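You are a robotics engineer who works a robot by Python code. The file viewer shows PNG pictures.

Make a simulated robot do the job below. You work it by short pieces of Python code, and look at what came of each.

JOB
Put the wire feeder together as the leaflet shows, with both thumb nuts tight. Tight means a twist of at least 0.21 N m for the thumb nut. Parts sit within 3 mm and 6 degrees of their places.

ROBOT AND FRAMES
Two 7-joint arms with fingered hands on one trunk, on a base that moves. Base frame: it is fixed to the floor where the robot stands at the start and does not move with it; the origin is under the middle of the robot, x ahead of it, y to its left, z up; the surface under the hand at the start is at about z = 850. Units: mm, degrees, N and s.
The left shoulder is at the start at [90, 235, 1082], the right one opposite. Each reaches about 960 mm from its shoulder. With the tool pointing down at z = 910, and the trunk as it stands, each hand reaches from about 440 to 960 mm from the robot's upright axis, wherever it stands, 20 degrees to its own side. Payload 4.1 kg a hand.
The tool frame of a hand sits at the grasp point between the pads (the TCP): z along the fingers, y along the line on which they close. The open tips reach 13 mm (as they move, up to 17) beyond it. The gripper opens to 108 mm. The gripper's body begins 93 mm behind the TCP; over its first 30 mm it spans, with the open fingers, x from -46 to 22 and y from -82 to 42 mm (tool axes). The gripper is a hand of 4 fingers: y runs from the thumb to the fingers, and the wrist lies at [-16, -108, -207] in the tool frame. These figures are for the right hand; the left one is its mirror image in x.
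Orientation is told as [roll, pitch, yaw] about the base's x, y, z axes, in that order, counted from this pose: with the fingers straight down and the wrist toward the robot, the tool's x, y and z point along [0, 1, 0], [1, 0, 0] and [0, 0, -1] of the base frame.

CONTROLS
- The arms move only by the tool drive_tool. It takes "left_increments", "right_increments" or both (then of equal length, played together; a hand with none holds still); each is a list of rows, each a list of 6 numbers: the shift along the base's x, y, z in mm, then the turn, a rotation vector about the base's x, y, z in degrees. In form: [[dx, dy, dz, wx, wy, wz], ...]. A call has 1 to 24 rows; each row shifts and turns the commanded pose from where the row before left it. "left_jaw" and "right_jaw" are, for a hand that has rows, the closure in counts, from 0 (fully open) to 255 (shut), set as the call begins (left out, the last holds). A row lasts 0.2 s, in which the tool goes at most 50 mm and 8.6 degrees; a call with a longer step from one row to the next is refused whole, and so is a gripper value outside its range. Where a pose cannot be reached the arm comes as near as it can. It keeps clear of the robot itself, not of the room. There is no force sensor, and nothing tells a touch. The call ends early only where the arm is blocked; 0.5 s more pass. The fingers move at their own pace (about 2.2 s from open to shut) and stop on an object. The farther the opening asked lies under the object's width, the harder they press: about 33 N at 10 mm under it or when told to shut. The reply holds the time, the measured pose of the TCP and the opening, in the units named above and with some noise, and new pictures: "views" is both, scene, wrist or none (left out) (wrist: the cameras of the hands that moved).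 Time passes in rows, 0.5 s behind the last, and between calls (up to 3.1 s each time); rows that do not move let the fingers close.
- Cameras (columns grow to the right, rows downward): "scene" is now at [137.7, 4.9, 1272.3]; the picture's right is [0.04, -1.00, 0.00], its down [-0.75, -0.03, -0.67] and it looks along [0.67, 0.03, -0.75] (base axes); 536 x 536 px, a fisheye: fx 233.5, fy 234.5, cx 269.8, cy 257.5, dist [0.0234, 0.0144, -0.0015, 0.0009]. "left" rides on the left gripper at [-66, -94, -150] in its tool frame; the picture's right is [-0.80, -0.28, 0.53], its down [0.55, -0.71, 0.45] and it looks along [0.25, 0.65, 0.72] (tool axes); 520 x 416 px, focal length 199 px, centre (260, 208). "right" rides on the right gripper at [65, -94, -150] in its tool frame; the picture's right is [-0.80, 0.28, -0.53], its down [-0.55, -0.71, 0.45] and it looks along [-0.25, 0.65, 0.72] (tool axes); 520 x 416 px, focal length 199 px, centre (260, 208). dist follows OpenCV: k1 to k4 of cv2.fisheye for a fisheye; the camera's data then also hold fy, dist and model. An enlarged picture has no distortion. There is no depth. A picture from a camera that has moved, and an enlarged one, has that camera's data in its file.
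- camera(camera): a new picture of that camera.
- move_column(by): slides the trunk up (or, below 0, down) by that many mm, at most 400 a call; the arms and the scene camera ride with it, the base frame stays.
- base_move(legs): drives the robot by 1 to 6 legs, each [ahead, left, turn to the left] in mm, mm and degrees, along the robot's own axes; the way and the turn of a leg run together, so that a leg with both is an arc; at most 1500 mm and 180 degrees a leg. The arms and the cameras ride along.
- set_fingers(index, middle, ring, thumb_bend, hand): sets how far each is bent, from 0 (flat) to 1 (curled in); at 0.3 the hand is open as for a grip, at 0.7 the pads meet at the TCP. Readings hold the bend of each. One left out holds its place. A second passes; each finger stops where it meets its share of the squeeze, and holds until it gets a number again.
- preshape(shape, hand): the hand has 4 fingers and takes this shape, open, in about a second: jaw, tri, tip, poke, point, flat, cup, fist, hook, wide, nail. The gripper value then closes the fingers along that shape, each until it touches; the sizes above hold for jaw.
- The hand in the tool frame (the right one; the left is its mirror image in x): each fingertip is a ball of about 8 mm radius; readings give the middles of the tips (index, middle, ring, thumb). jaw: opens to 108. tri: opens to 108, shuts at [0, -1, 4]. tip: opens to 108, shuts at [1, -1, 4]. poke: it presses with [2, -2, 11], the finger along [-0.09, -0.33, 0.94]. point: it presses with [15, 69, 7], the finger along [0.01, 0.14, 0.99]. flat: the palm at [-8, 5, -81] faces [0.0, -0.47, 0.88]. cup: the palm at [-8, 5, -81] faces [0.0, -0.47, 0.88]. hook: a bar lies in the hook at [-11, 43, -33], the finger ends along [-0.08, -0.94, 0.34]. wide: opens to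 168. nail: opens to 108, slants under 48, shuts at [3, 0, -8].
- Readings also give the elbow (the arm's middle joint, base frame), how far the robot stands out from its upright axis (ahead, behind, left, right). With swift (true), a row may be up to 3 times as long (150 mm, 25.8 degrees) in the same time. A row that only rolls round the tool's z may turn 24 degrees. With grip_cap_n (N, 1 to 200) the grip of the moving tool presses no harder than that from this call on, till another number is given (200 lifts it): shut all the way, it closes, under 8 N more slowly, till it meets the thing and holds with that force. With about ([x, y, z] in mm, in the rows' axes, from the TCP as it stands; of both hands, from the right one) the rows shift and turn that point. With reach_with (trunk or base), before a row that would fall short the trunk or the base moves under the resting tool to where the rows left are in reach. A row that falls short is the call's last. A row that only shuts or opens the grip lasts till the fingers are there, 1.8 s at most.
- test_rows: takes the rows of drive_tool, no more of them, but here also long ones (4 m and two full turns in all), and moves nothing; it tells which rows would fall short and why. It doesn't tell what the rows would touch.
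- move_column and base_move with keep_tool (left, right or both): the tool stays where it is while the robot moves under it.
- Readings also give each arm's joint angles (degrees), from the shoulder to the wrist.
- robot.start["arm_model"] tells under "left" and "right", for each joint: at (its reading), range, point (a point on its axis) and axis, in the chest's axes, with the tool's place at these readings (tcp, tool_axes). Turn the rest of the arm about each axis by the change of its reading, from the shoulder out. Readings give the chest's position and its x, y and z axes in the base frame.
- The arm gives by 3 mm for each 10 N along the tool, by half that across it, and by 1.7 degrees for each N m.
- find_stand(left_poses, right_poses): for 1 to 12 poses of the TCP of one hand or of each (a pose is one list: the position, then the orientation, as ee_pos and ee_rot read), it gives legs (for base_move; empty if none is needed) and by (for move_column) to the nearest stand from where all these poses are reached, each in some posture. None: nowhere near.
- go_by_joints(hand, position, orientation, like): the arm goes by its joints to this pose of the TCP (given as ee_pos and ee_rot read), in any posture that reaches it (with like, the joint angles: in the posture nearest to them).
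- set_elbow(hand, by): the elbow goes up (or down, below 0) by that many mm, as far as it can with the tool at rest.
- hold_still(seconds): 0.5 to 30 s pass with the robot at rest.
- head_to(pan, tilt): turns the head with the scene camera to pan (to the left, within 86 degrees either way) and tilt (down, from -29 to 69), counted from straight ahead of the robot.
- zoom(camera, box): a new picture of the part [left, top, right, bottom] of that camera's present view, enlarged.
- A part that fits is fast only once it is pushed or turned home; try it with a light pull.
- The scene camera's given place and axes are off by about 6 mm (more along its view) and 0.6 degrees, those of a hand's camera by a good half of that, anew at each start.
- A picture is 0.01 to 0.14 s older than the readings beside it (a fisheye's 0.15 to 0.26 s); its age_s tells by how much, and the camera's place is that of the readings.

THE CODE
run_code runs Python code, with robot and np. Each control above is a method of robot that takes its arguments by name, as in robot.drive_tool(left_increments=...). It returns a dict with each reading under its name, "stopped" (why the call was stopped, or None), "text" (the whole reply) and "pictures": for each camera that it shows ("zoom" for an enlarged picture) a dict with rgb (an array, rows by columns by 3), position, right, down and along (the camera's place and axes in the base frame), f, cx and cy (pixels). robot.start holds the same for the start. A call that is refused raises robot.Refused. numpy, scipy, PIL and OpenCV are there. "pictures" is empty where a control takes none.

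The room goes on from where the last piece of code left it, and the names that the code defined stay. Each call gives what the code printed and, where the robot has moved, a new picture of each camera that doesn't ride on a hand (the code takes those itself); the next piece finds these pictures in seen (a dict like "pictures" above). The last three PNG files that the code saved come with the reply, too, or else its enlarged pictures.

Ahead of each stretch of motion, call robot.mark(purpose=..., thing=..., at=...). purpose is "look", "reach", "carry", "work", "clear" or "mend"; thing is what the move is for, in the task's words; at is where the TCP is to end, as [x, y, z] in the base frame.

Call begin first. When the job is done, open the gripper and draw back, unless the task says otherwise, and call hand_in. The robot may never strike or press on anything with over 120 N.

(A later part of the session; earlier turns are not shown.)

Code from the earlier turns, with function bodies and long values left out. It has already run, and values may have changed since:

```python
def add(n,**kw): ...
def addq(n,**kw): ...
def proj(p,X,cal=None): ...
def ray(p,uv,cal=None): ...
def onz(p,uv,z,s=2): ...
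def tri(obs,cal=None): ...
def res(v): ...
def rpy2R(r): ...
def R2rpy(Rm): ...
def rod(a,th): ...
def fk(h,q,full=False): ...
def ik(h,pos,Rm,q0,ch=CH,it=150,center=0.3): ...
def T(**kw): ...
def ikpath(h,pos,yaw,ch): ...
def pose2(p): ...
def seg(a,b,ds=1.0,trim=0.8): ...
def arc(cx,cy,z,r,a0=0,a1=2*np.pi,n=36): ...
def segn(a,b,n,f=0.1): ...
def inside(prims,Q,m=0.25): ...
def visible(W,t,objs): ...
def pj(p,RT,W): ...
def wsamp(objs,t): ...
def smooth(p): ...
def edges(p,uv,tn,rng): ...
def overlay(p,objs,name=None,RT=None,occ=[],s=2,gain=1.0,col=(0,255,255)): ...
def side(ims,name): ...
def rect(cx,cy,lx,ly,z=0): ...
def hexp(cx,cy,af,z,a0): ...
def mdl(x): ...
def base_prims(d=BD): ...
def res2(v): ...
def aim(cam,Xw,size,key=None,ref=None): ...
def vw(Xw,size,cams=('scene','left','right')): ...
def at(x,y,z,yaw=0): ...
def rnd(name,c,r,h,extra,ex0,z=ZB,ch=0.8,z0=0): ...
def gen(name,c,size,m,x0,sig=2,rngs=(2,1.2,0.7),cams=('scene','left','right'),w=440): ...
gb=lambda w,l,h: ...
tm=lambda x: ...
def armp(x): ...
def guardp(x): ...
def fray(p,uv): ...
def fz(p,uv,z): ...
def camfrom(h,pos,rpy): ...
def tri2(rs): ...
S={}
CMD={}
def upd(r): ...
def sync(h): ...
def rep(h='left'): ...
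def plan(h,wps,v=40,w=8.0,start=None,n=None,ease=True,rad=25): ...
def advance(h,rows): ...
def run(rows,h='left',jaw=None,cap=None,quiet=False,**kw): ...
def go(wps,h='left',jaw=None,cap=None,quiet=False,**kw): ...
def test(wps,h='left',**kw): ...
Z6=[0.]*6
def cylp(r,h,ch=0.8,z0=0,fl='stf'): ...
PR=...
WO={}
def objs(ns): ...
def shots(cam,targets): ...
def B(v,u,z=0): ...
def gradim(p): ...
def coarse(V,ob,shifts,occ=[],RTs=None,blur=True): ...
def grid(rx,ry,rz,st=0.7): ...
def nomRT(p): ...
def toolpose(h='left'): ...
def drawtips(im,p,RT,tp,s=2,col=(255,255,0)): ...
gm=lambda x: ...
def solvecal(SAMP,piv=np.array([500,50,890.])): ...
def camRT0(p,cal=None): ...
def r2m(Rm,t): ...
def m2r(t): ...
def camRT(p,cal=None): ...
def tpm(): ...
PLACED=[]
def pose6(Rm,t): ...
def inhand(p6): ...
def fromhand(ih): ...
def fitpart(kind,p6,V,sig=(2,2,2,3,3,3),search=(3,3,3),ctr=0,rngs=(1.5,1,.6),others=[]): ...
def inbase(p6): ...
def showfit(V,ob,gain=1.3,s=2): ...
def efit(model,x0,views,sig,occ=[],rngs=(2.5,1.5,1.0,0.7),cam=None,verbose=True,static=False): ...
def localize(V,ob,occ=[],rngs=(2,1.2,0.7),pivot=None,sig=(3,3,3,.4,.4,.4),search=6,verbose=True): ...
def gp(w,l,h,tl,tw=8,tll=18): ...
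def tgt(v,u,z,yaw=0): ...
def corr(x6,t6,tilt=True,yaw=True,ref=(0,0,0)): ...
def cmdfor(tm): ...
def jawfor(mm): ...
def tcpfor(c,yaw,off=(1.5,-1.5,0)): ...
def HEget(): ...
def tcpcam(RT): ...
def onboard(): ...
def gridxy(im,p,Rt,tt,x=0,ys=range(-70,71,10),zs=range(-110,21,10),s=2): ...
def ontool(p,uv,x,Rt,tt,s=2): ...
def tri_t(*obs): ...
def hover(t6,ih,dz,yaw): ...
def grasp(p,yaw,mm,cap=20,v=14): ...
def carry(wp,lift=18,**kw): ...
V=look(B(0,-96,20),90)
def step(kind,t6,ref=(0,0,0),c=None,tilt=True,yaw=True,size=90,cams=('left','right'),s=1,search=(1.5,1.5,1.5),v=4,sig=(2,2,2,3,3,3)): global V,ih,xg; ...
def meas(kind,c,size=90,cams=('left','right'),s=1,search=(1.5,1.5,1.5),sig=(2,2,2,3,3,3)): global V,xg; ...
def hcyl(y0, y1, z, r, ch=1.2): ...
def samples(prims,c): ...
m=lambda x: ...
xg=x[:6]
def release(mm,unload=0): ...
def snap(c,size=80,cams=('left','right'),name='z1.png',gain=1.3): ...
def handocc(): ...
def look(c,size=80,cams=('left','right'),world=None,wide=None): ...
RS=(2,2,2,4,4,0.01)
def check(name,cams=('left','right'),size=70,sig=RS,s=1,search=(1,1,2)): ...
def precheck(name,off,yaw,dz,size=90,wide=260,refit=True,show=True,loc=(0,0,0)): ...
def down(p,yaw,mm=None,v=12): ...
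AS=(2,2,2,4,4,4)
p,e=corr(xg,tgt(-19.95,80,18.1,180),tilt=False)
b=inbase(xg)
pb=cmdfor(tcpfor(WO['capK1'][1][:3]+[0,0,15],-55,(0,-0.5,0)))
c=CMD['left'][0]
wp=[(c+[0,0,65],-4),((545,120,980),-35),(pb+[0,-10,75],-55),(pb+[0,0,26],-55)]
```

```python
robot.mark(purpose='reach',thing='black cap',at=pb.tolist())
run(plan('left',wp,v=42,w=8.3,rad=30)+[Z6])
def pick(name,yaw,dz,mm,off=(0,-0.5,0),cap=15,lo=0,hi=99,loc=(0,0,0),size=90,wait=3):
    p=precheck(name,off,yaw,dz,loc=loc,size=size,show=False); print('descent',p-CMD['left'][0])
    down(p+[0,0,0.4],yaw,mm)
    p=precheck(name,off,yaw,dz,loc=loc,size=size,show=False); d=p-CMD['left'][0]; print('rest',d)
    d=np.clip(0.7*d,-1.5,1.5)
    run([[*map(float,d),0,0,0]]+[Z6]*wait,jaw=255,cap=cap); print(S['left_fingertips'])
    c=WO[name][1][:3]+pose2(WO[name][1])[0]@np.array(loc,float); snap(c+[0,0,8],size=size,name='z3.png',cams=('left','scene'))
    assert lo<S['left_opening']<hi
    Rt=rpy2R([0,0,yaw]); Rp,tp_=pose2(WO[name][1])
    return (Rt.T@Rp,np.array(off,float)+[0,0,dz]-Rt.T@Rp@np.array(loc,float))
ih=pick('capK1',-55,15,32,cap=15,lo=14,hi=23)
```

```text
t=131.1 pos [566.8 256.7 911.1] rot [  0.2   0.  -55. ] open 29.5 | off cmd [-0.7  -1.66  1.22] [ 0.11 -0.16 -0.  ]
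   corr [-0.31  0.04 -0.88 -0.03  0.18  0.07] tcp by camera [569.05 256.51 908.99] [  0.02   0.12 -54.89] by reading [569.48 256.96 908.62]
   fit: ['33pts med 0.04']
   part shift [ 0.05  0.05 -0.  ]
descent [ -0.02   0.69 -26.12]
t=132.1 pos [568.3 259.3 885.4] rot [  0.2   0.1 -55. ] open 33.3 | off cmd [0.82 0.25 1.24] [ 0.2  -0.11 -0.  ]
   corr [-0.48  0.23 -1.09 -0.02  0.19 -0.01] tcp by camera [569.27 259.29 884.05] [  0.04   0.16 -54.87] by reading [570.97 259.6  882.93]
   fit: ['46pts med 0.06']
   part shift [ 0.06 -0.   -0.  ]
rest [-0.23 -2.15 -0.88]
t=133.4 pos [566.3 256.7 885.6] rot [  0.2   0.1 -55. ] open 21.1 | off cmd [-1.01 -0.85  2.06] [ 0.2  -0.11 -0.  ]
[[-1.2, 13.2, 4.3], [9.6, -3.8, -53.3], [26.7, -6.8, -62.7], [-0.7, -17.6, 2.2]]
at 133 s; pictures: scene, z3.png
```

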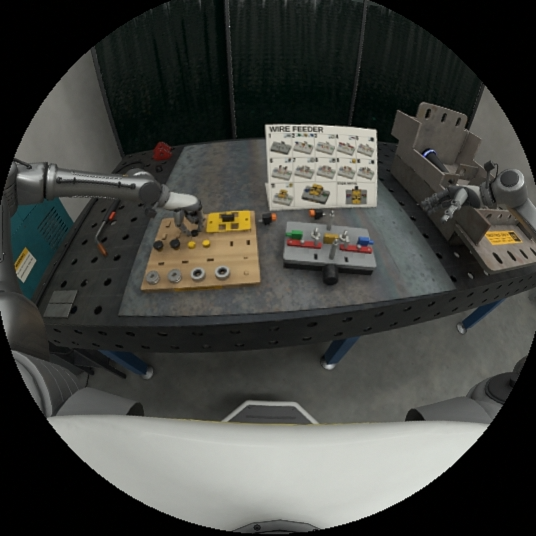

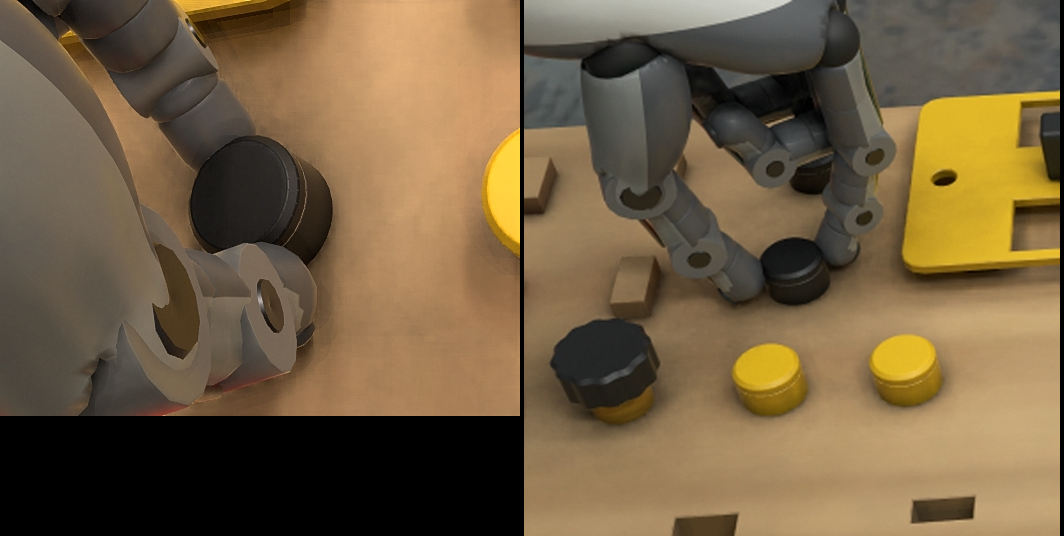

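```python
robot.mark(purpose='carry',thing='black cap',at=B(-20,80,23).tolist())
WO.pop('capK1'); ih=(rpy2R([0,0,-54.6]).T,np.array([-0.5,-1.5,15]))
PR['capK']=[('cyl',0,0,11.05,0.4,14,'stfb',0.8)]
ph=hover(tgt(-20,80,0),ih,31,-54.6); c=CMD['left'][0]
carry([([c[0]-3,c[1]-10,955],-55),([ph[0]+5,ph[1]+60,970],-54.6),([ph[0],ph[1],965],-54.6),(ph,-54.6)],lift=16)
meas('capK',B(-20,80,32),size=80,s=1,search=(3,3,3),sig=RS,cams=('left','right','scene'))
```

```text
rows 14
t=136.8 pos [502.8 -70.8 945.1] rot [  0.1   0.1 -54.7] open 18.4 | off cmd [-1.29 -1.65  1.8 ] [ 0.14 -0.02 -0.1 ]
[[-0.7, 14.6, 3.7], [9.0, -2.4, -63.6], [27.1, -4.3, -71.2], [0.5, -16.7, 3.4]]
   left cam corr [-0.37 -0.37 -0.41 -0.17  0.29  0.01] sd [0.07 0.09 0.22]
   right cam corr [-1.1  -1.18 -0.29 -0.05  0.04  0.06] sd [0.06 0.18 0.15]
   scene cam corr [-0.77  0.07  0.31 -0.02  0.22 -0.01] sd [0.15 0.05 0.17]
   fit: ['31pts med 0.06', '24pts med 0.04', '18pts med 0.03']
   sd [0.15 0.13 0.13 0.57 0.66 0.01]
in base [-21.02  78.11  32.19   1.23  -1.35   4.67] in hand [-2.38 -0.74 14.41] was [-0.5 -1.5 15. ]
at 137 s; pictures: scene, z1.png, z2.png, z3.png
```

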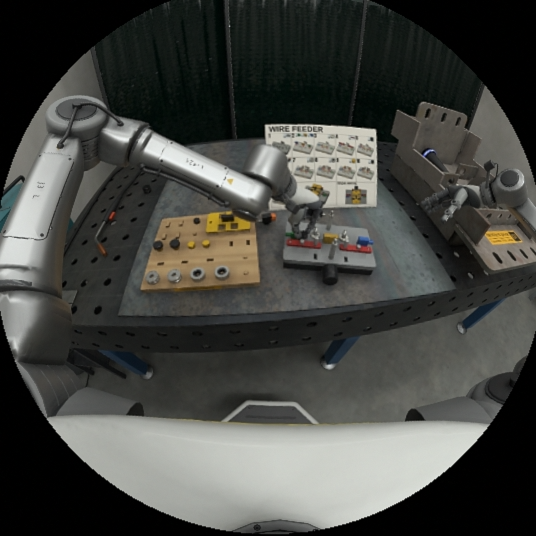

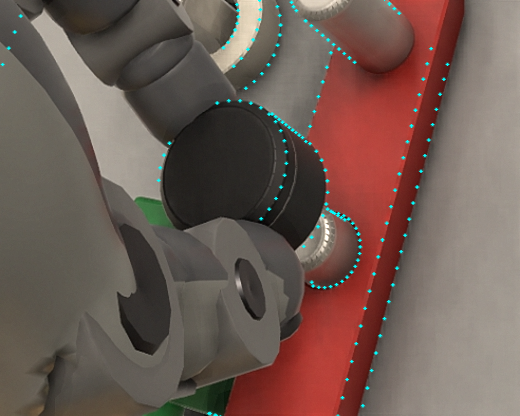

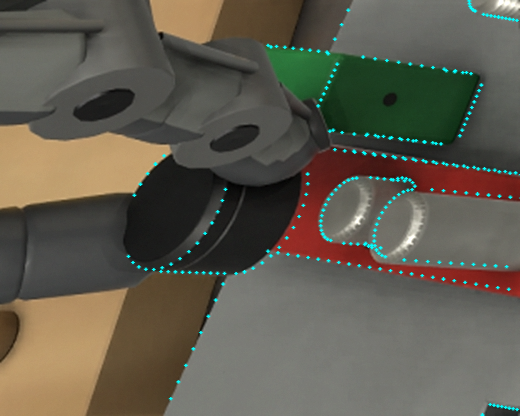

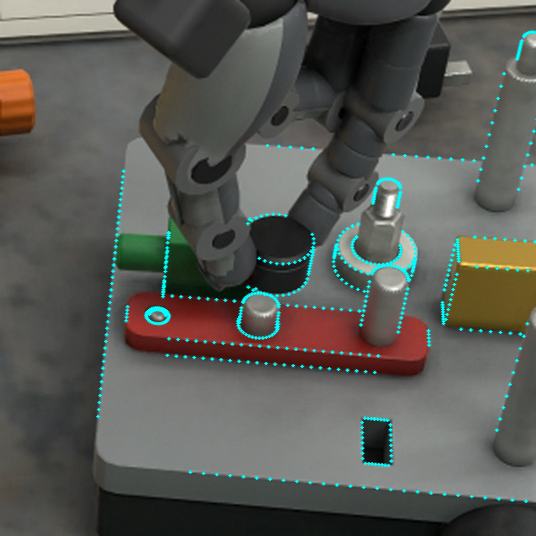

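```python
C3=('left','right','scene')
ih=inhand(xg); p,e=corr(xg,tgt(-20,80,19.2),tilt=False,yaw=False); print(p-CMD['left'][0],e)
go([([p[0],p[1],CMD['left'][0][2]-4],e),(p,e)],v=6,rad=2)
meas('capK',B(-20,80,24),size=80,sig=RS,cams=C3)
```

```text
[  1.17   1.8  -12.99] [  0.    0.  -54.6]
t=138.1 pos [503.6 -68.3 932.1] rot [  0.1   0.1 -54.7] open 18.4 | off cmd [-1.66 -0.95  1.79] [ 0.14 -0.02 -0.1 ]
   left cam corr [-0.15 -1.46 -1.11  0.01  0.28 -0.09] sd [0.07 0.1  0.18]
   right cam corr [-1.02 -1.03 -0.35 -0.07  0.04  0.05] sd [0.06 0.18 0.15]
   scene cam corr [-0.57 -0.    0.17 -0.03  0.22 -0.02] sd [0.17 0.06 0.19]
   fit: ['31pts med 0.08', '28pts med 0.04', '19pts med 0.13']
   sd [0.14 0.15 0.14 0.65 0.62 0.01]
in base [-20.96  80.32  18.6    1.66  -0.54   4.67] in hand [-3.02 -0.81 15.  ] was [-2.38 -0.74 14.41]
at 138 s; pictures: scene, z1.png, z2.png, z3.png
```

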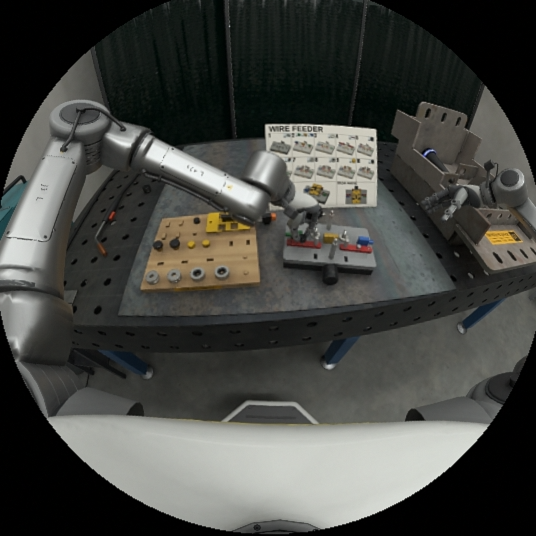

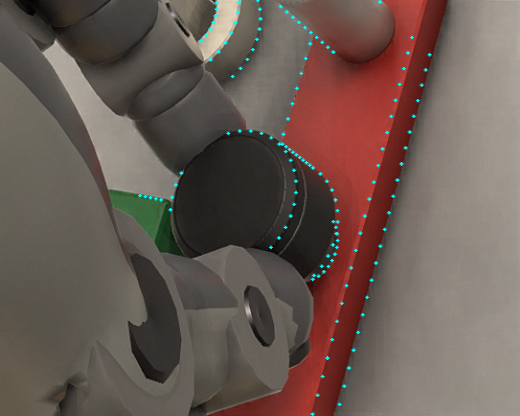

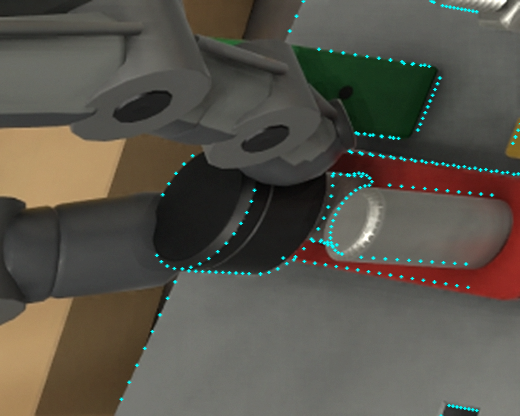

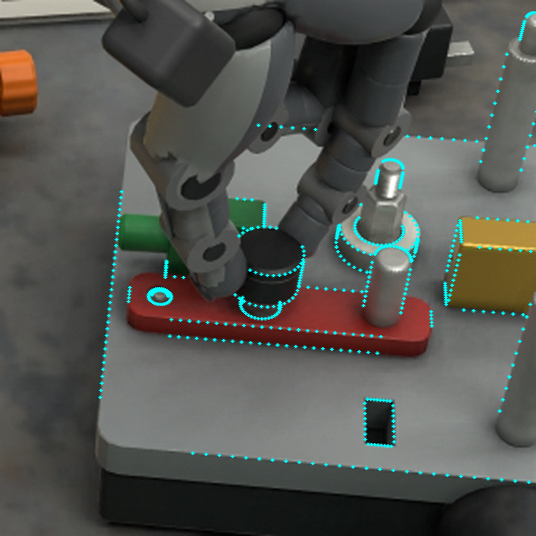

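```python
ih=inhand(xg); p,e=corr(xg,tgt(-20.15,80.05,18.4),tilt=False,yaw=False)
run(plan('left',[(p,e)])+[[0,0,-1.5,0,0,0],[0,0,-3,0,0,0],[0,0,-3,0,0,0],[0,0,-3,0,0,0]])
meas('capK',B(-20,80,16),size=80,search=(1.5,1.5,4),sig=RS,cams=C3); print(S['left_fingertips'])
```

```text
t=139.6 pos [505.5 -68.7 921.3] rot [  0.1   0.  -54.7] open 18.7 | off cmd [-0.55 -1.02  1.69] [ 0.06 -0.08 -0.1 ]
   left cam corr [-0.62 -0.37  0.3   0.02  0.28 -0.06] sd [0.07 0.11 0.17]
   right cam corr [-0.29  1.2  -0.53  0.   -0.01  0.12] sd [0.08 0.19 0.15]
   scene cam corr [-0.19 -0.19 -0.22 -0.04  0.2   0.  ] sd [0.17 0.06 0.19]
   fit: ['32pts med 0.09', '20pts med 0.06', '19pts med 0.07']
   sd [0.14 0.16 0.13 0.65 0.6  0.01]
in base [-19.56  80.02   8.78   1.06   0.4    4.67] in hand [-3.47 -1.12 14.02] was [-3.02 -0.81 15.  ]
[[-0.9, 14.5, 3.6], [9.0, -2.4, -63.6], [27.1, -4.3, -71.2], [0.3, -16.8, 1.9]]
at 140 s; pictures: scene, z1.png, z2.png, z3.png
```

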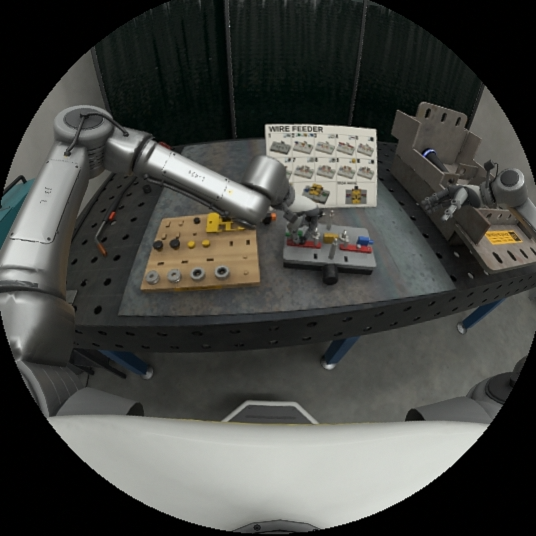

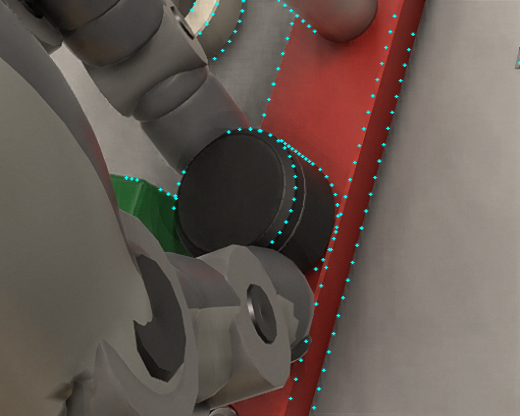

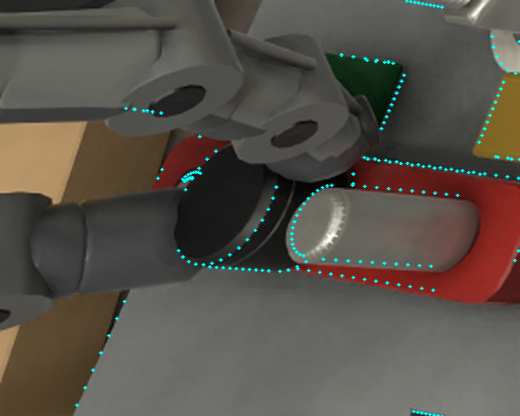

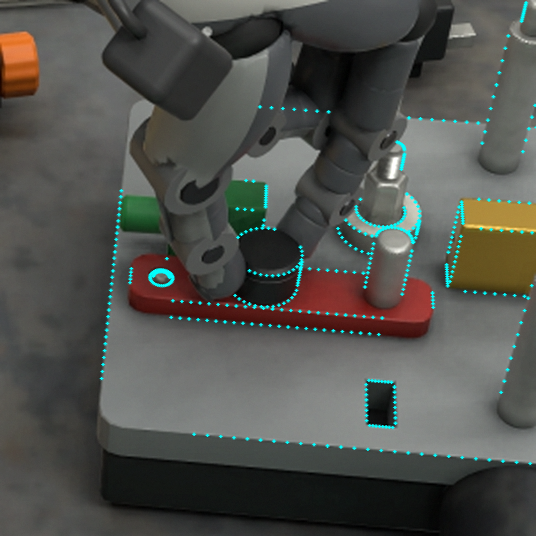

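```python
robot.mark(purpose='work',thing='black cap',at=(np.array(S['left_ee_pos'])-[0,0,1]).tolist())
ih=inhand(xg)
run([[0,0,-2.5,0,0,0],[0,0,-2.5,0,0,0],Z6])
meas('capK',B(-20,80,16),size=80,search=(1,1,2),sig=RS,cams=C3); print(S['left_fingertips'])
```

```text
t=140.7 pos [504.8 -69.9 920.8] rot [  0.1  -0.1 -54.6] open 19.8 | off cmd [-1.25 -2.22  6.19] [-0.02 -0.14  0.  ]
   left cam corr [-1.48  0.22 -0.04 -0.01  0.35  0.01] sd [0.07 0.1  0.17]
   right cam corr [-0.17  1.24 -0.62 -0.   -0.02  0.1 ] sd [0.09 0.19 0.16]
   scene cam corr [-0.18 -0.13 -0.19 -0.02  0.19 -0.  ] sd [0.17 0.06 0.19]
   fit: ['26pts med 0.07', '19pts med 0.04', '22pts med 0.09']
   sd [0.17 0.16 0.16 0.67 0.69 0.01]
in base [-19.56  80.14   7.81   0.73  -0.7    4.77] in hand [-2.13 -1.81 14.49] was [-3.47 -1.12 14.02]
[[-0.8, 13.6, 3.2], [9.0, -2.4, -63.6], [27.1, -4.3, -71.2], [0.3, -16.8, 1.9]]
at 141 s; pictures: scene, z1.png, z2.png, z3.png
```

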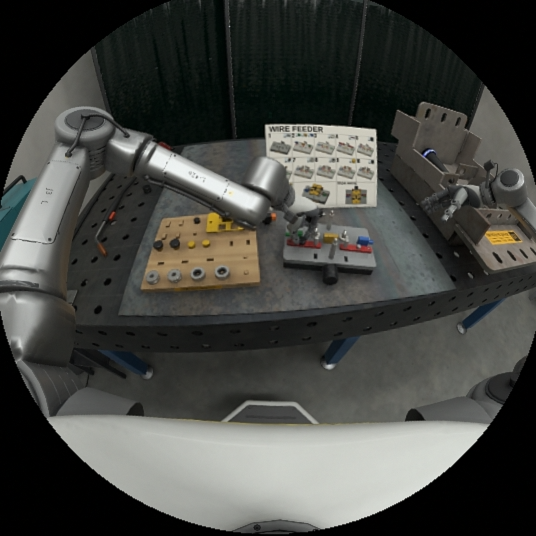

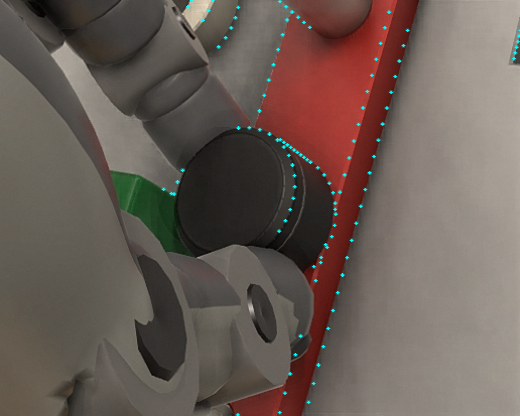

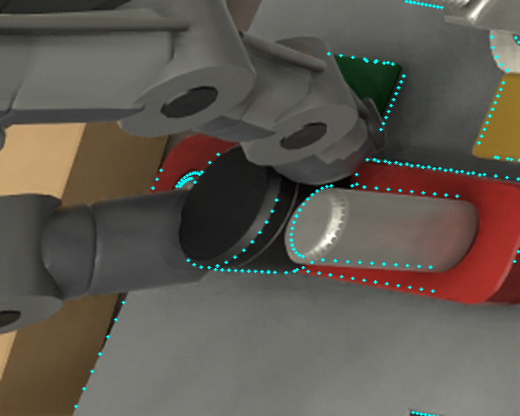

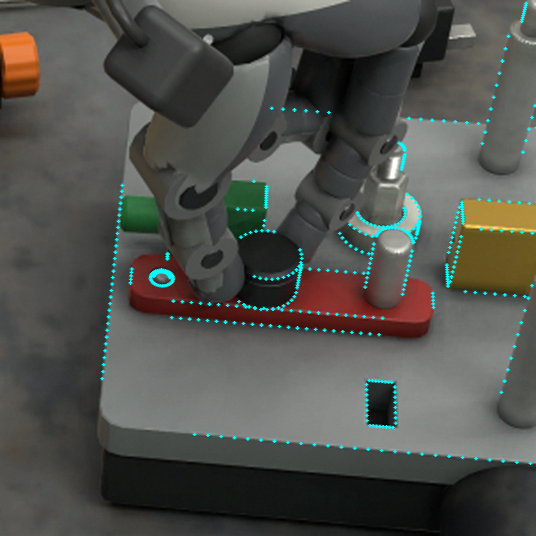

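```python
ih=inhand(xg)
run([[0,0,3.5,0,0,0],[0,0,2.8,0,0,0],Z6])
meas('capK',B(-20,80,16),size=80,search=(1,1,2),sig=RS,cams=C3); print(S['left_fingertips'])
```

```text
t=141.8 pos [506.5 -69.7 921.4] rot [  0.1   0.  -54.6] open 19.0 | off cmd [ 0.45 -2.02  0.49] [ 0.06 -0.08  0.  ]
   left cam corr [ 0.15 -0.35 -0.57 -0.11  0.38  0.03] sd [0.07 0.1  0.18]
   right cam corr [-0.2   1.33 -0.55  0.02 -0.02  0.08] sd [0.08 0.19 0.16]
   scene cam corr [-0.64 -0.07  0.08 -0.03  0.22 -0.03] sd [0.17 0.06 0.18]
   fit: ['33pts med 0.08', '20pts med 0.05', '22pts med 0.08']
   sd [0.13 0.15 0.13 0.68 0.58 0.01]
in base [-19.61  80.09   7.68   0.71  -0.34   4.77] in hand [-3.7  -2.6  15.22] was [-2.13 -1.81 14.49]
[[-1.8, 13.9, 4.1], [9.0, -2.4, -63.6], [27.1, -4.3, -71.2], [0.3, -16.8, 1.9]]
at 142 s; pictures: scene, z1.png, z2.png, z3.png
```

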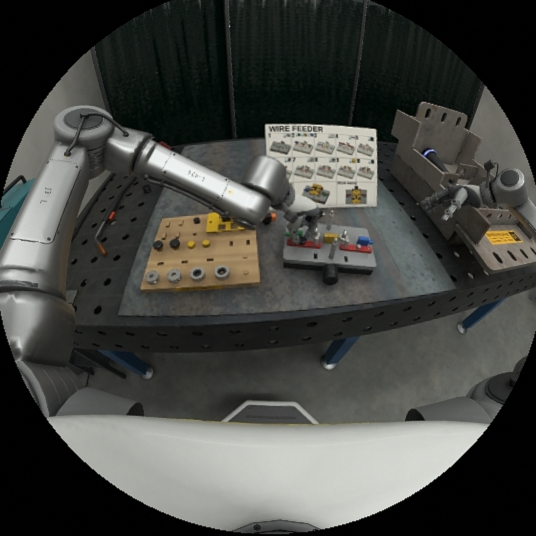

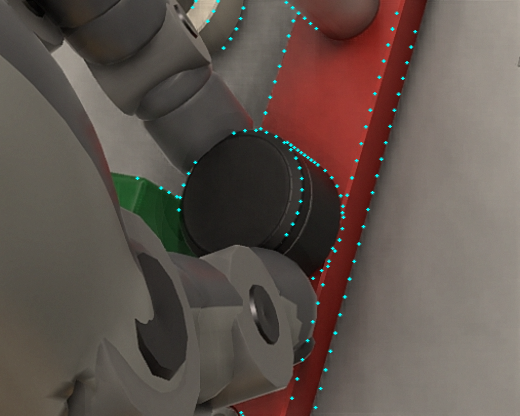

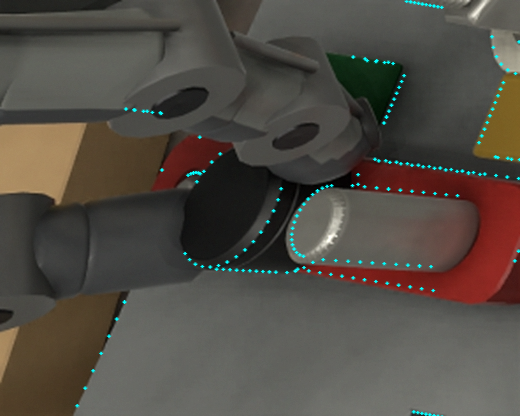

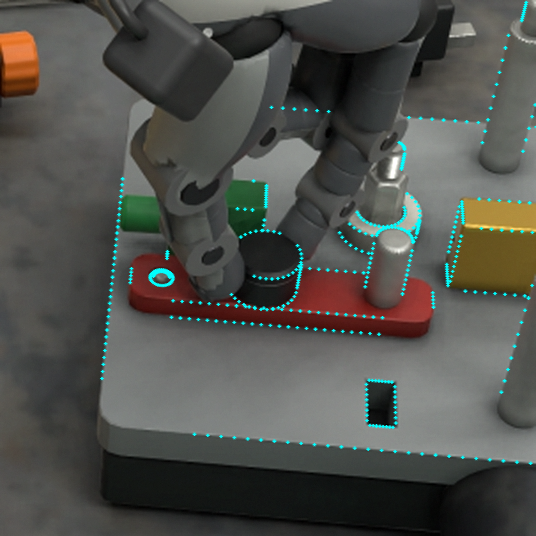

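```python
robot.mark(purpose='clear',thing='black cap',at=[506,-70,975])
run([Z6],jaw=jawfor(29),cap=200,quiet=True); print(S['left_opening'])
WO['capKL']=('capK',tgt(-20,80,8)); PLACED.append('capKL')
OFF=np.array([-1.0,-1.4,1.5])
pb=cmdfor(tcpfor(WO['capK0'][1][:3]+[0,0,15],-80,(0,-0.5,0))); print(pb)
robot.mark(purpose='reach',thing='black cap',at=pb.tolist())
c=CMD['left'][0]
wp=[(c+[0,0,55],-55),(pb+[-10,-20,75],-80),(pb+[0,0,24],-80)]
test(wp,v=42,w=8.3,rad=30)
run(plan('left',wp,v=42,w=8.3,rad=30)+[Z6])
ih=pick('capK0',-80,15,32,off=(-0.8,-1,0),cap=15,lo=14,hi=23)
```

```text
31.3
[626.88 266.06 883.55]
12 every row is in reach
left fingertips at the last pose, as now bent (base frame): [[630.0, 243.0, 905.0], [635.0, 270.0, 965.0], [651.0, 275.0, 971.0], [623.0, 287.0, 906.0]]
t=146.3 pos [624.5 266.3 911.9] rot [  0.1   0.1 -79.7] open 32.6 | off cmd [-2.38  0.24  4.35] [ 0.12 -0.08  0.3 ]
   corr [-1.17  0.31 -1.22  0.08  0.16 -0.05] tcp by camera [626.26 267.95 907.7 ] [ -0.04   0.24 -79.6 ] by reading [627.14 266.77 909.45]
   fit: ['40pts med 0.07']
   part shift [-0.06  0.01  0.  ]
descent [  3.09  -3.13 -25.68]
t=147.6 pos [628.6 261.5 885.9] rot [  0.1   0.1 -79.7] open 34.5 | off cmd [-1.36 -1.43  3.62] [ 0.12 -0.08  0.3 ]
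   corr [ 1.3   0.13 -1.43  0.09  0.18 -0.05] tcp by camera [630.62 263.18 882.72] [ -0.01   0.25 -79.59] by reading [631.26 262.02 883.44]
   fit: ['54pts med 0.10']
   part shift [-0.01 -0.04  0.  ]
rest [-1.23  1.59 -0.29]
t=148.9 pos [628.9 263.4 883.7] rot [  0.2   0.2 -79.7] open 18.0 | off cmd [-0.21 -0.64  1.63] [ 0.23 -0.16  0.3 ]
[[-1.1, 15.2, 3.7], [8.8, -4.2, -53.5], [26.7, -8.5, -63.1], [0.7, -17.6, 2.9]]
at 149 s; pictures: scene, z3.png
```

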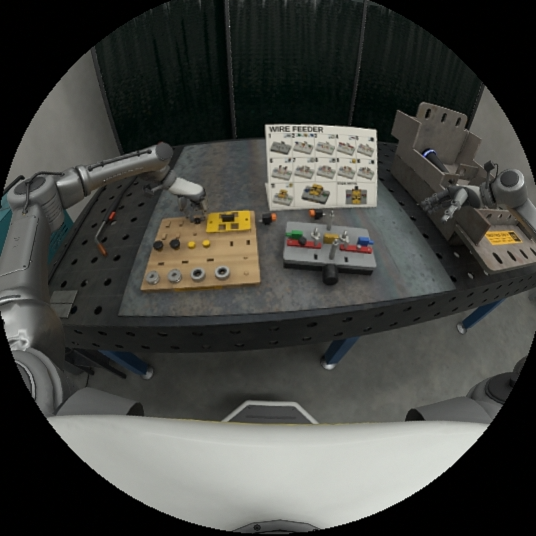

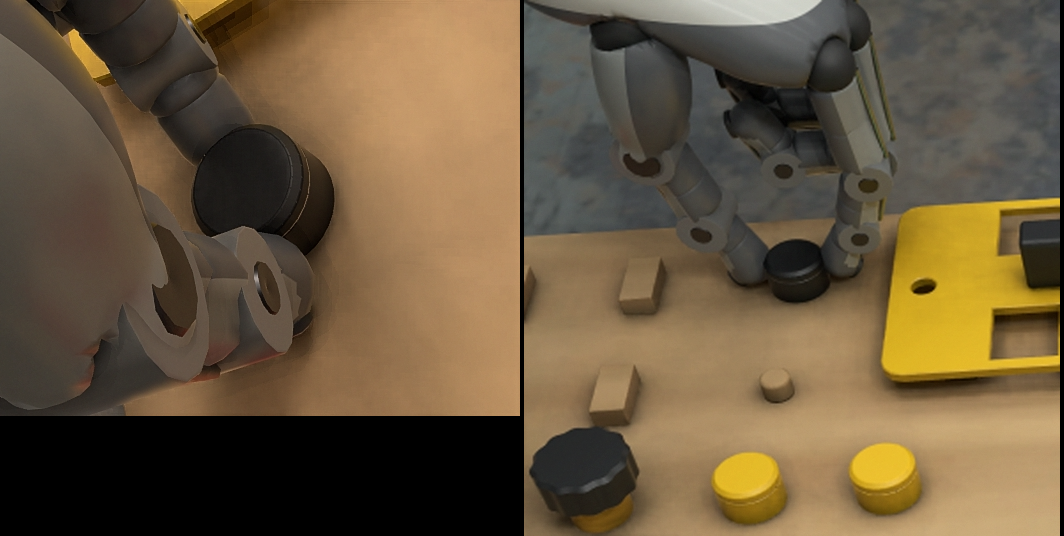

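```python
robot.mark(purpose='carry',thing='black cap',at=B(-20,-80,23).tolist())
WO.pop('capK0'); ih=(rpy2R([0,0,-124.6]).T,np.array([-2,-0.8,14.6]))
ph=hover(tgt(-20,-80,0),ih,31,-124.6); c=CMD['left'][0]
wp=[([c[0]-5,c[1]-15,975],-82),([ph[0]+15,ph[1]+130,997],-115),([ph[0],ph[1],992],-124.6),(ph,-124.6)]
test(wp,v=42)
carry(wp,lift=16)
meas('capK',B(-20,-80,32),size=80,s=1,search=(3,3,3),sig=RS,cams=C3)
```

```text
16 every row is in reach
left fingertips at the last pose, as now bent (base frame): [[480.0, -242.0, 941.0], [499.0, -232.0, 999.0], [516.0, -239.0, 1008.0], [499.0, -217.0, 942.0]]
rows 19
t=153.2 pos [ 490.3 -232.   944.3] rot [   0.1   -0.1 -124.7] open 15.9 | off cmd [-0.18 -2.44  1.49] [-0.14 -0.03 -0.1 ]
[[-0.1, 16.2, 4.9], [8.8, -3.2, -63.1], [28.9, -4.7, -70.4], [0.5, -16.8, 3.2]]
   left cam corr [-1.91  0.64 -0.95  0.12  0.12 -0.13] sd [0.05 0.04 0.12]
   right cam corr [-0.04  1.16 -0.48 -0.03 -0.03  0.07] sd [0.08 0.32 0.41]
   scene cam corr [-0.33  0.29  0.2  -0.06  0.2  -0.02] sd [0.15 0.06 0.15]
   fit: ['33pts med 0.14', '10pts med 0.17', '28pts med 0.16']
   sd [0.15 0.18 0.17 1.   0.75 0.01]
in base [-22.31 -79.79  31.09  -1.92  -1.89   4.67] in hand [-5.38 -0.23 14.49] was [-2.  -0.8 14.6]
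at 153 s; pictures: scene, z1.png, z2.png, z3.png
```

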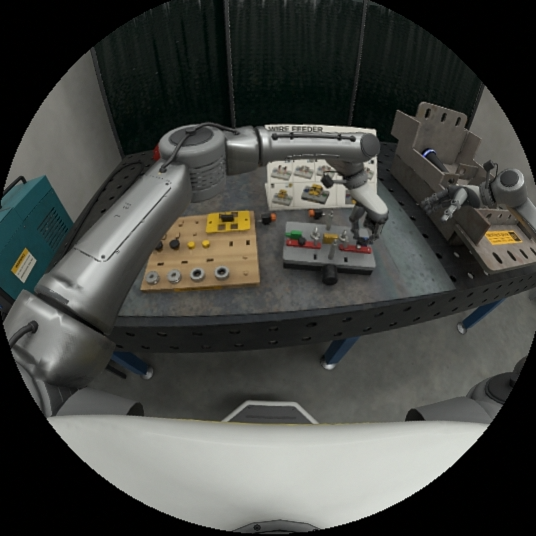

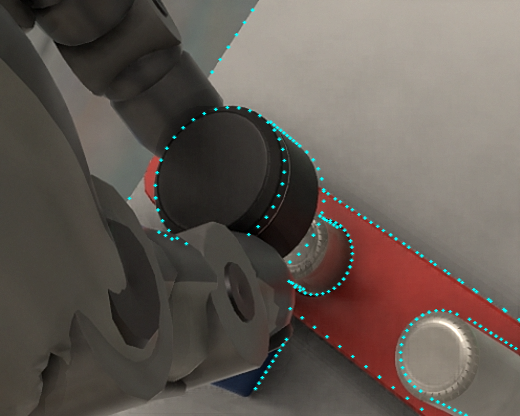

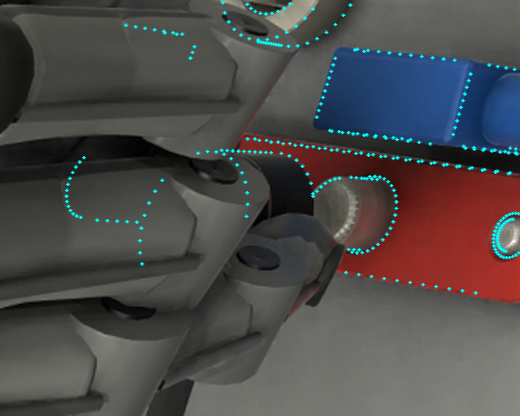

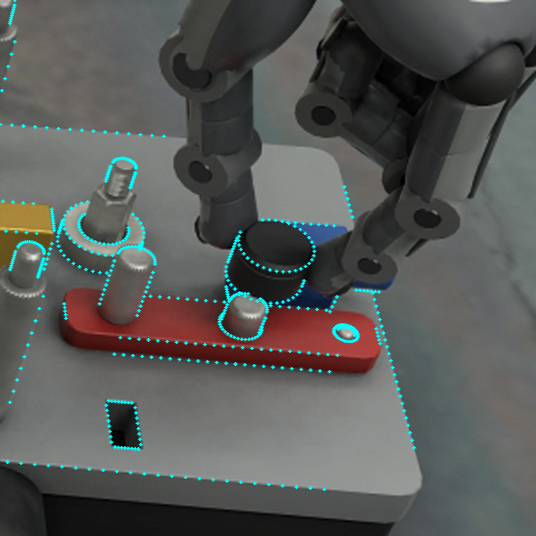

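```python
LS=('left','scene')
meas('capK',B(-20,-80,32),size=70,s=2,search=(3,3,3),sig=RS,cams=LS)
```

```text
left cam corr [-1.9   0.65 -0.92  0.13  0.13 -0.13] sd [0.05 0.04 0.12]
   scene cam corr [-0.33  0.29  0.19 -0.06  0.2  -0.02] sd [0.16 0.06 0.15]
   fit: ['46pts med 0.08', '31pts med 0.14']
   sd [0.15 0.16 0.19 0.66 0.74 0.01]
in base [-22.18 -79.93  30.86  -0.59  -2.1    4.67] in hand [-5.21 -0.17 14.72] was [-2.  -0.8 14.6]
at 153 s; pictures: z1.png, z2.png
```

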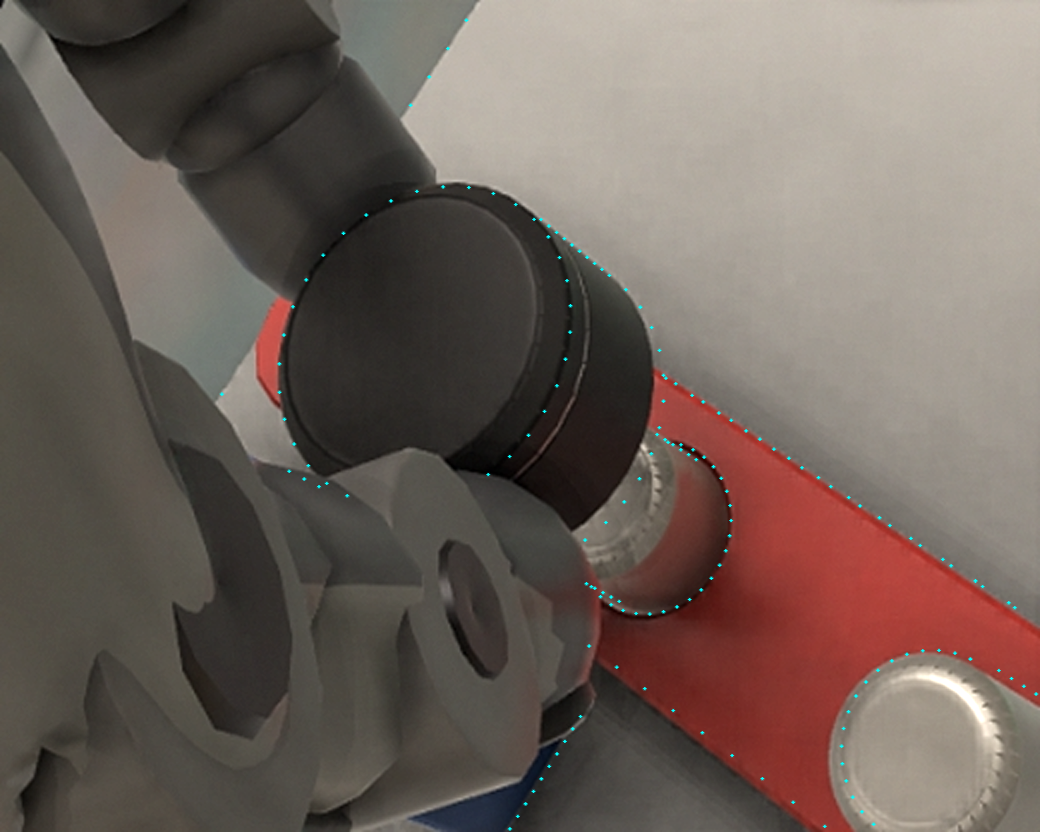

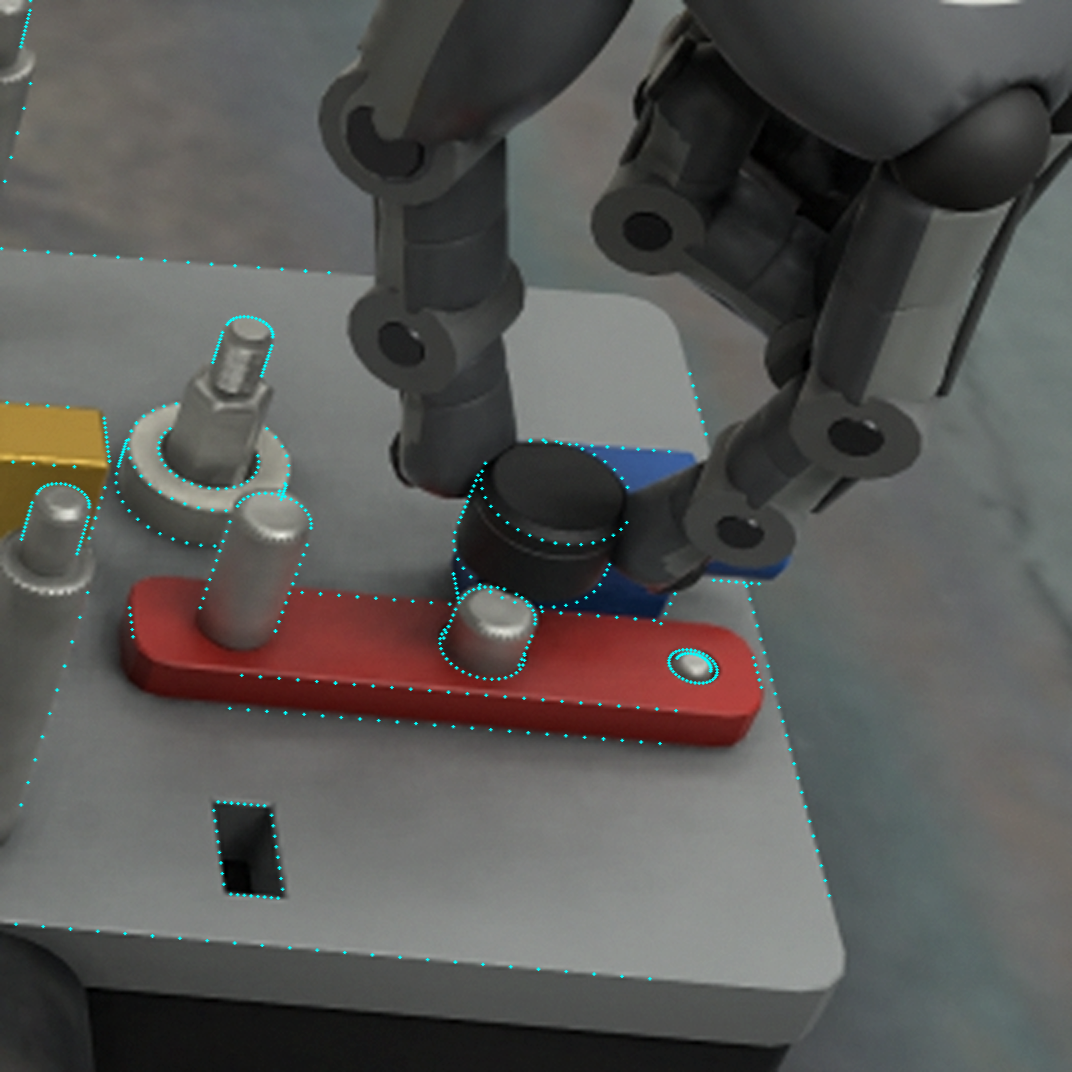

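```python
def capm(r,z0,zc,rt,zg,h=14): return [('cyl',0,0,r,z0,zc,'stb',0),('circ',0,0,h,rt),('cyl',0,0,r,zg-.1,zg,'f',0),('cyl',0,0,rt,zc,h,'',0)]
occ=handocc()+objs(['base']+PLACED)
for z0 in (0.4,1.2):
    x=efit(lambda x:[(capm(*x[6:]),pose2(x[:6]))],np.r_[xg,11,z0,12.8,9.7,10.3],V,[2,2,2,4,4,.01,.15,.6,.5,.5,.7],occ=occ,rngs=(1.5,1,.7,.5)); print(inbase(x[:6]),x[6:],efit.sd)
showfit(V,[(capm(*x[6:]),pose2(x[:6]))],gain=1.8)
```

```text
fit: ['56pts med 0.18', '64pts med 0.05']
[-21.99 -79.94  31.22  -1.37  -4.5    4.67] [10.94  1.13 12.93 10.43 10.83] [0.18 0.15 0.21 0.82 0.94 0.01 0.08 0.28 0.3  0.13 0.27]
   fit: ['57pts med 0.19', '64pts med 0.04']
[-22.04 -79.92  31.01  -1.12  -3.96   4.67] [10.95  1.59 13.08 10.43 10.9 ] [0.17 0.16 0.18 0.76 0.84 0.01 0.08 0.25 0.27 0.12 0.26]
at 153 s; pictures: z1.png, z2.png
```

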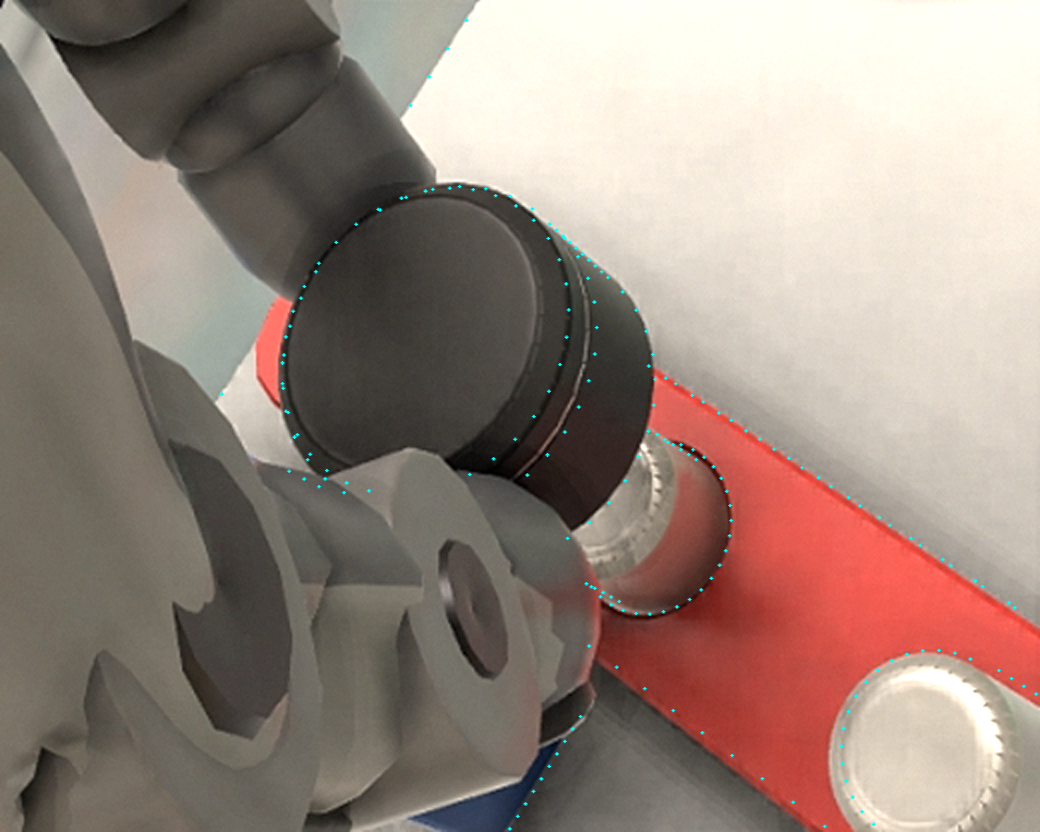

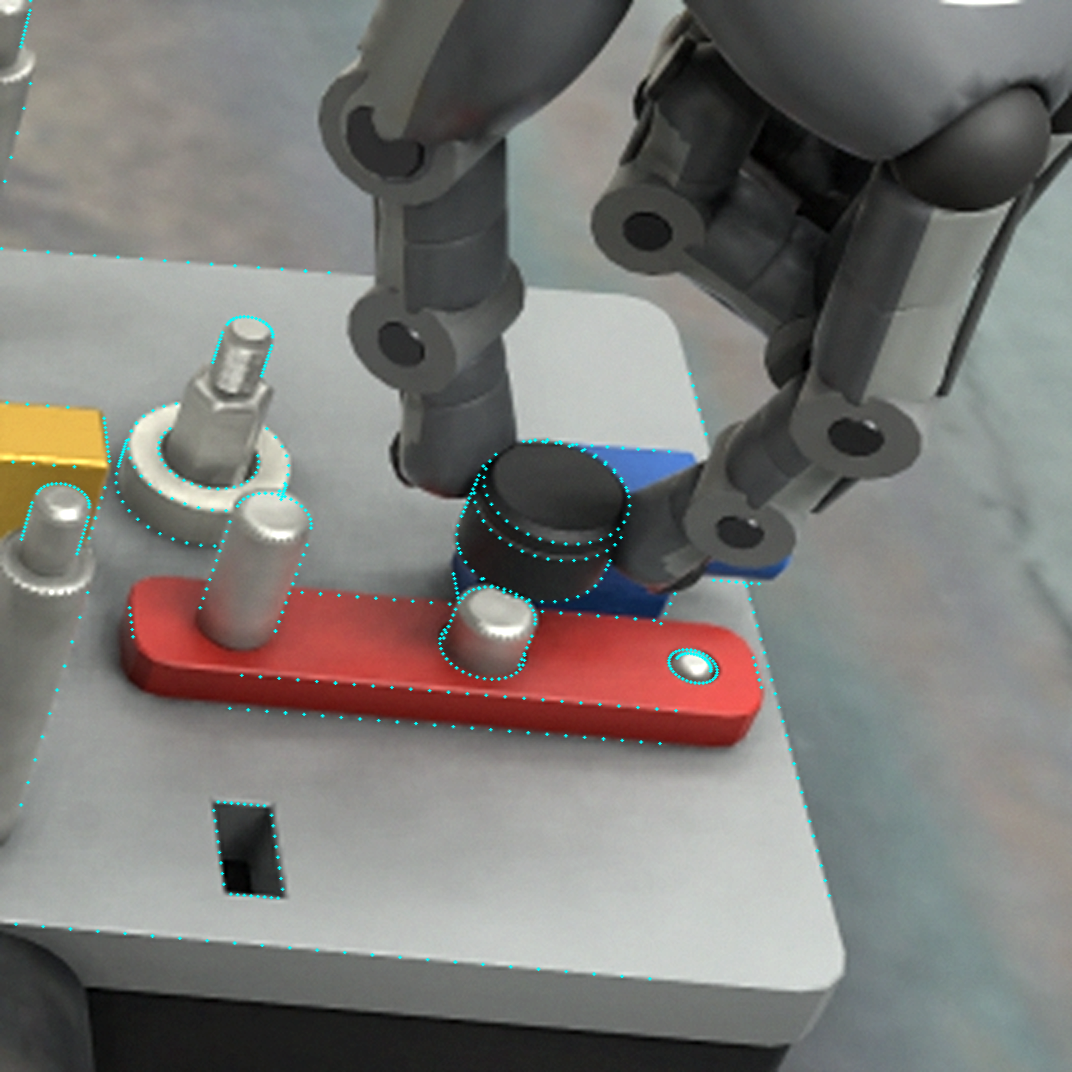

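```python
PR['capK']=[('cyl',0,0,11,0.9,13.2,'stb',0),('cyl',0,0,10,13,14,'',0)]
xg=x[:6]; ih=inhand(xg); p,e=corr(xg,tgt(-20.1,-80,19.2),tilt=False,yaw=False); print(p-CMD['left'][0],e)
go([([p[0],p[1],CMD['left'][0][2]-4],e),(p,e)],v=6,rad=2)
meas('capK',B(-20,-80,24),size=70,sig=RS,cams=LS)
```

```text
[  1.93  -0.24 -11.81] [   0.     0.  -124.6]
t=154.5 pos [ 492.  -231.7  931.8] rot [   0.2   -0.2 -124.6] open 16.6 | off cmd [-0.41 -1.9   0.8 ] [-0.28 -0.05  0.  ]
   left cam corr [ 0.2   1.18  0.15  0.19  0.06 -0.05] sd [0.05 0.05 0.13]
   scene cam corr [-0.42 -0.02  0.11 -0.04  0.21 -0.03] sd [0.17 0.07 0.16]
   fit: ['32pts med 0.05', '19pts med 0.05']
   sd [0.2  0.26 0.21 2.05 1.34 0.01]
in base [-19.86 -79.23  18.94   0.79  -1.96   4.78] in hand [-4.78 -0.74 14.13] was [-5.09 -0.26 14.57]
at 154 s; pictures: scene, z1.png, z2.png
```

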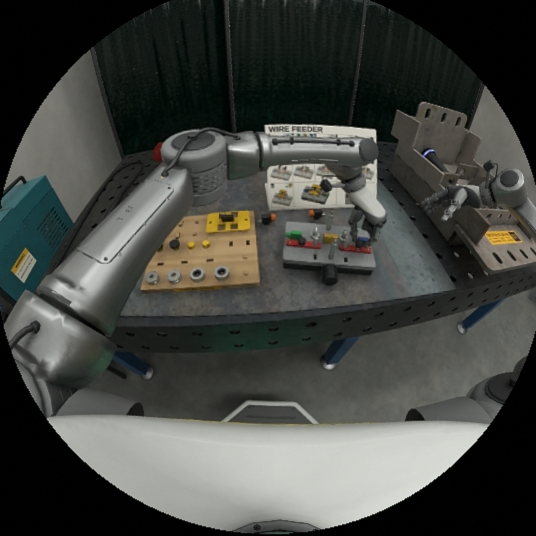

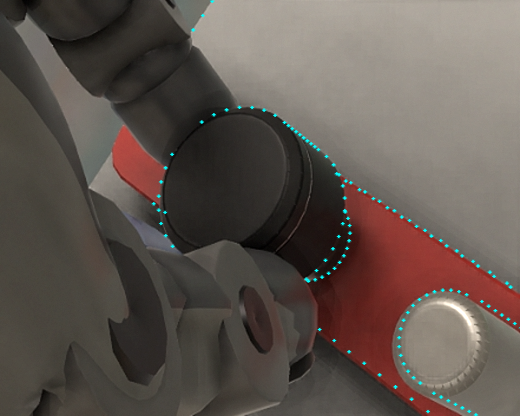

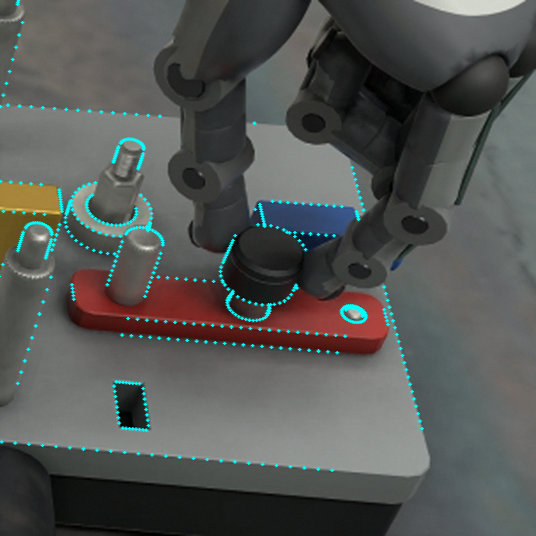

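```python
ih=inhand(xg); p,e=corr(xg,tgt(-20,-79.85,18.5),tilt=False,yaw=False)
run(plan('left',[(p,e)])+[[0,0,-1.5,0,0,0],[0,0,-3,0,0,0],[0,0,-3,0,0,0],[0,0,-3,0,0,0]])
meas('capK',B(-20,-80,16),size=70,search=(1.5,1.5,4),sig=RS,cams=LS); print(S['left_fingertips'])
```

```text
t=156.0 pos [ 492.3 -232.5  921.7] rot [   0.2   -0.2 -124.6] open 17.4 | off cmd [ 0.08 -2.1   1.64] [-0.28 -0.05  0.  ]
   left cam corr [-1.45  0.55  0.34  0.14  0.15 -0.2 ] sd [0.05 0.04 0.12]
   scene cam corr [-0.13 -0.16 -0.24 -0.03  0.22 -0.01] sd [0.18 0.07 0.17]
   fit: ['30pts med 0.05', '23pts med 0.09']
   sd [0.19 0.26 0.19 1.87 1.31 0.01]
in base [-20.13 -79.79   9.22   1.94  -0.8    4.78] in hand [-5.44 -0.59 13.75] was [-4.78 -0.74 14.13]
[[-0.4, 15.5, 3.8], [8.8, -3.2, -63.1], [28.9, -4.7, -70.4], [-0.3, -17.3, 3.6]]
at 156 s; pictures: scene, z1.png, z2.png
```

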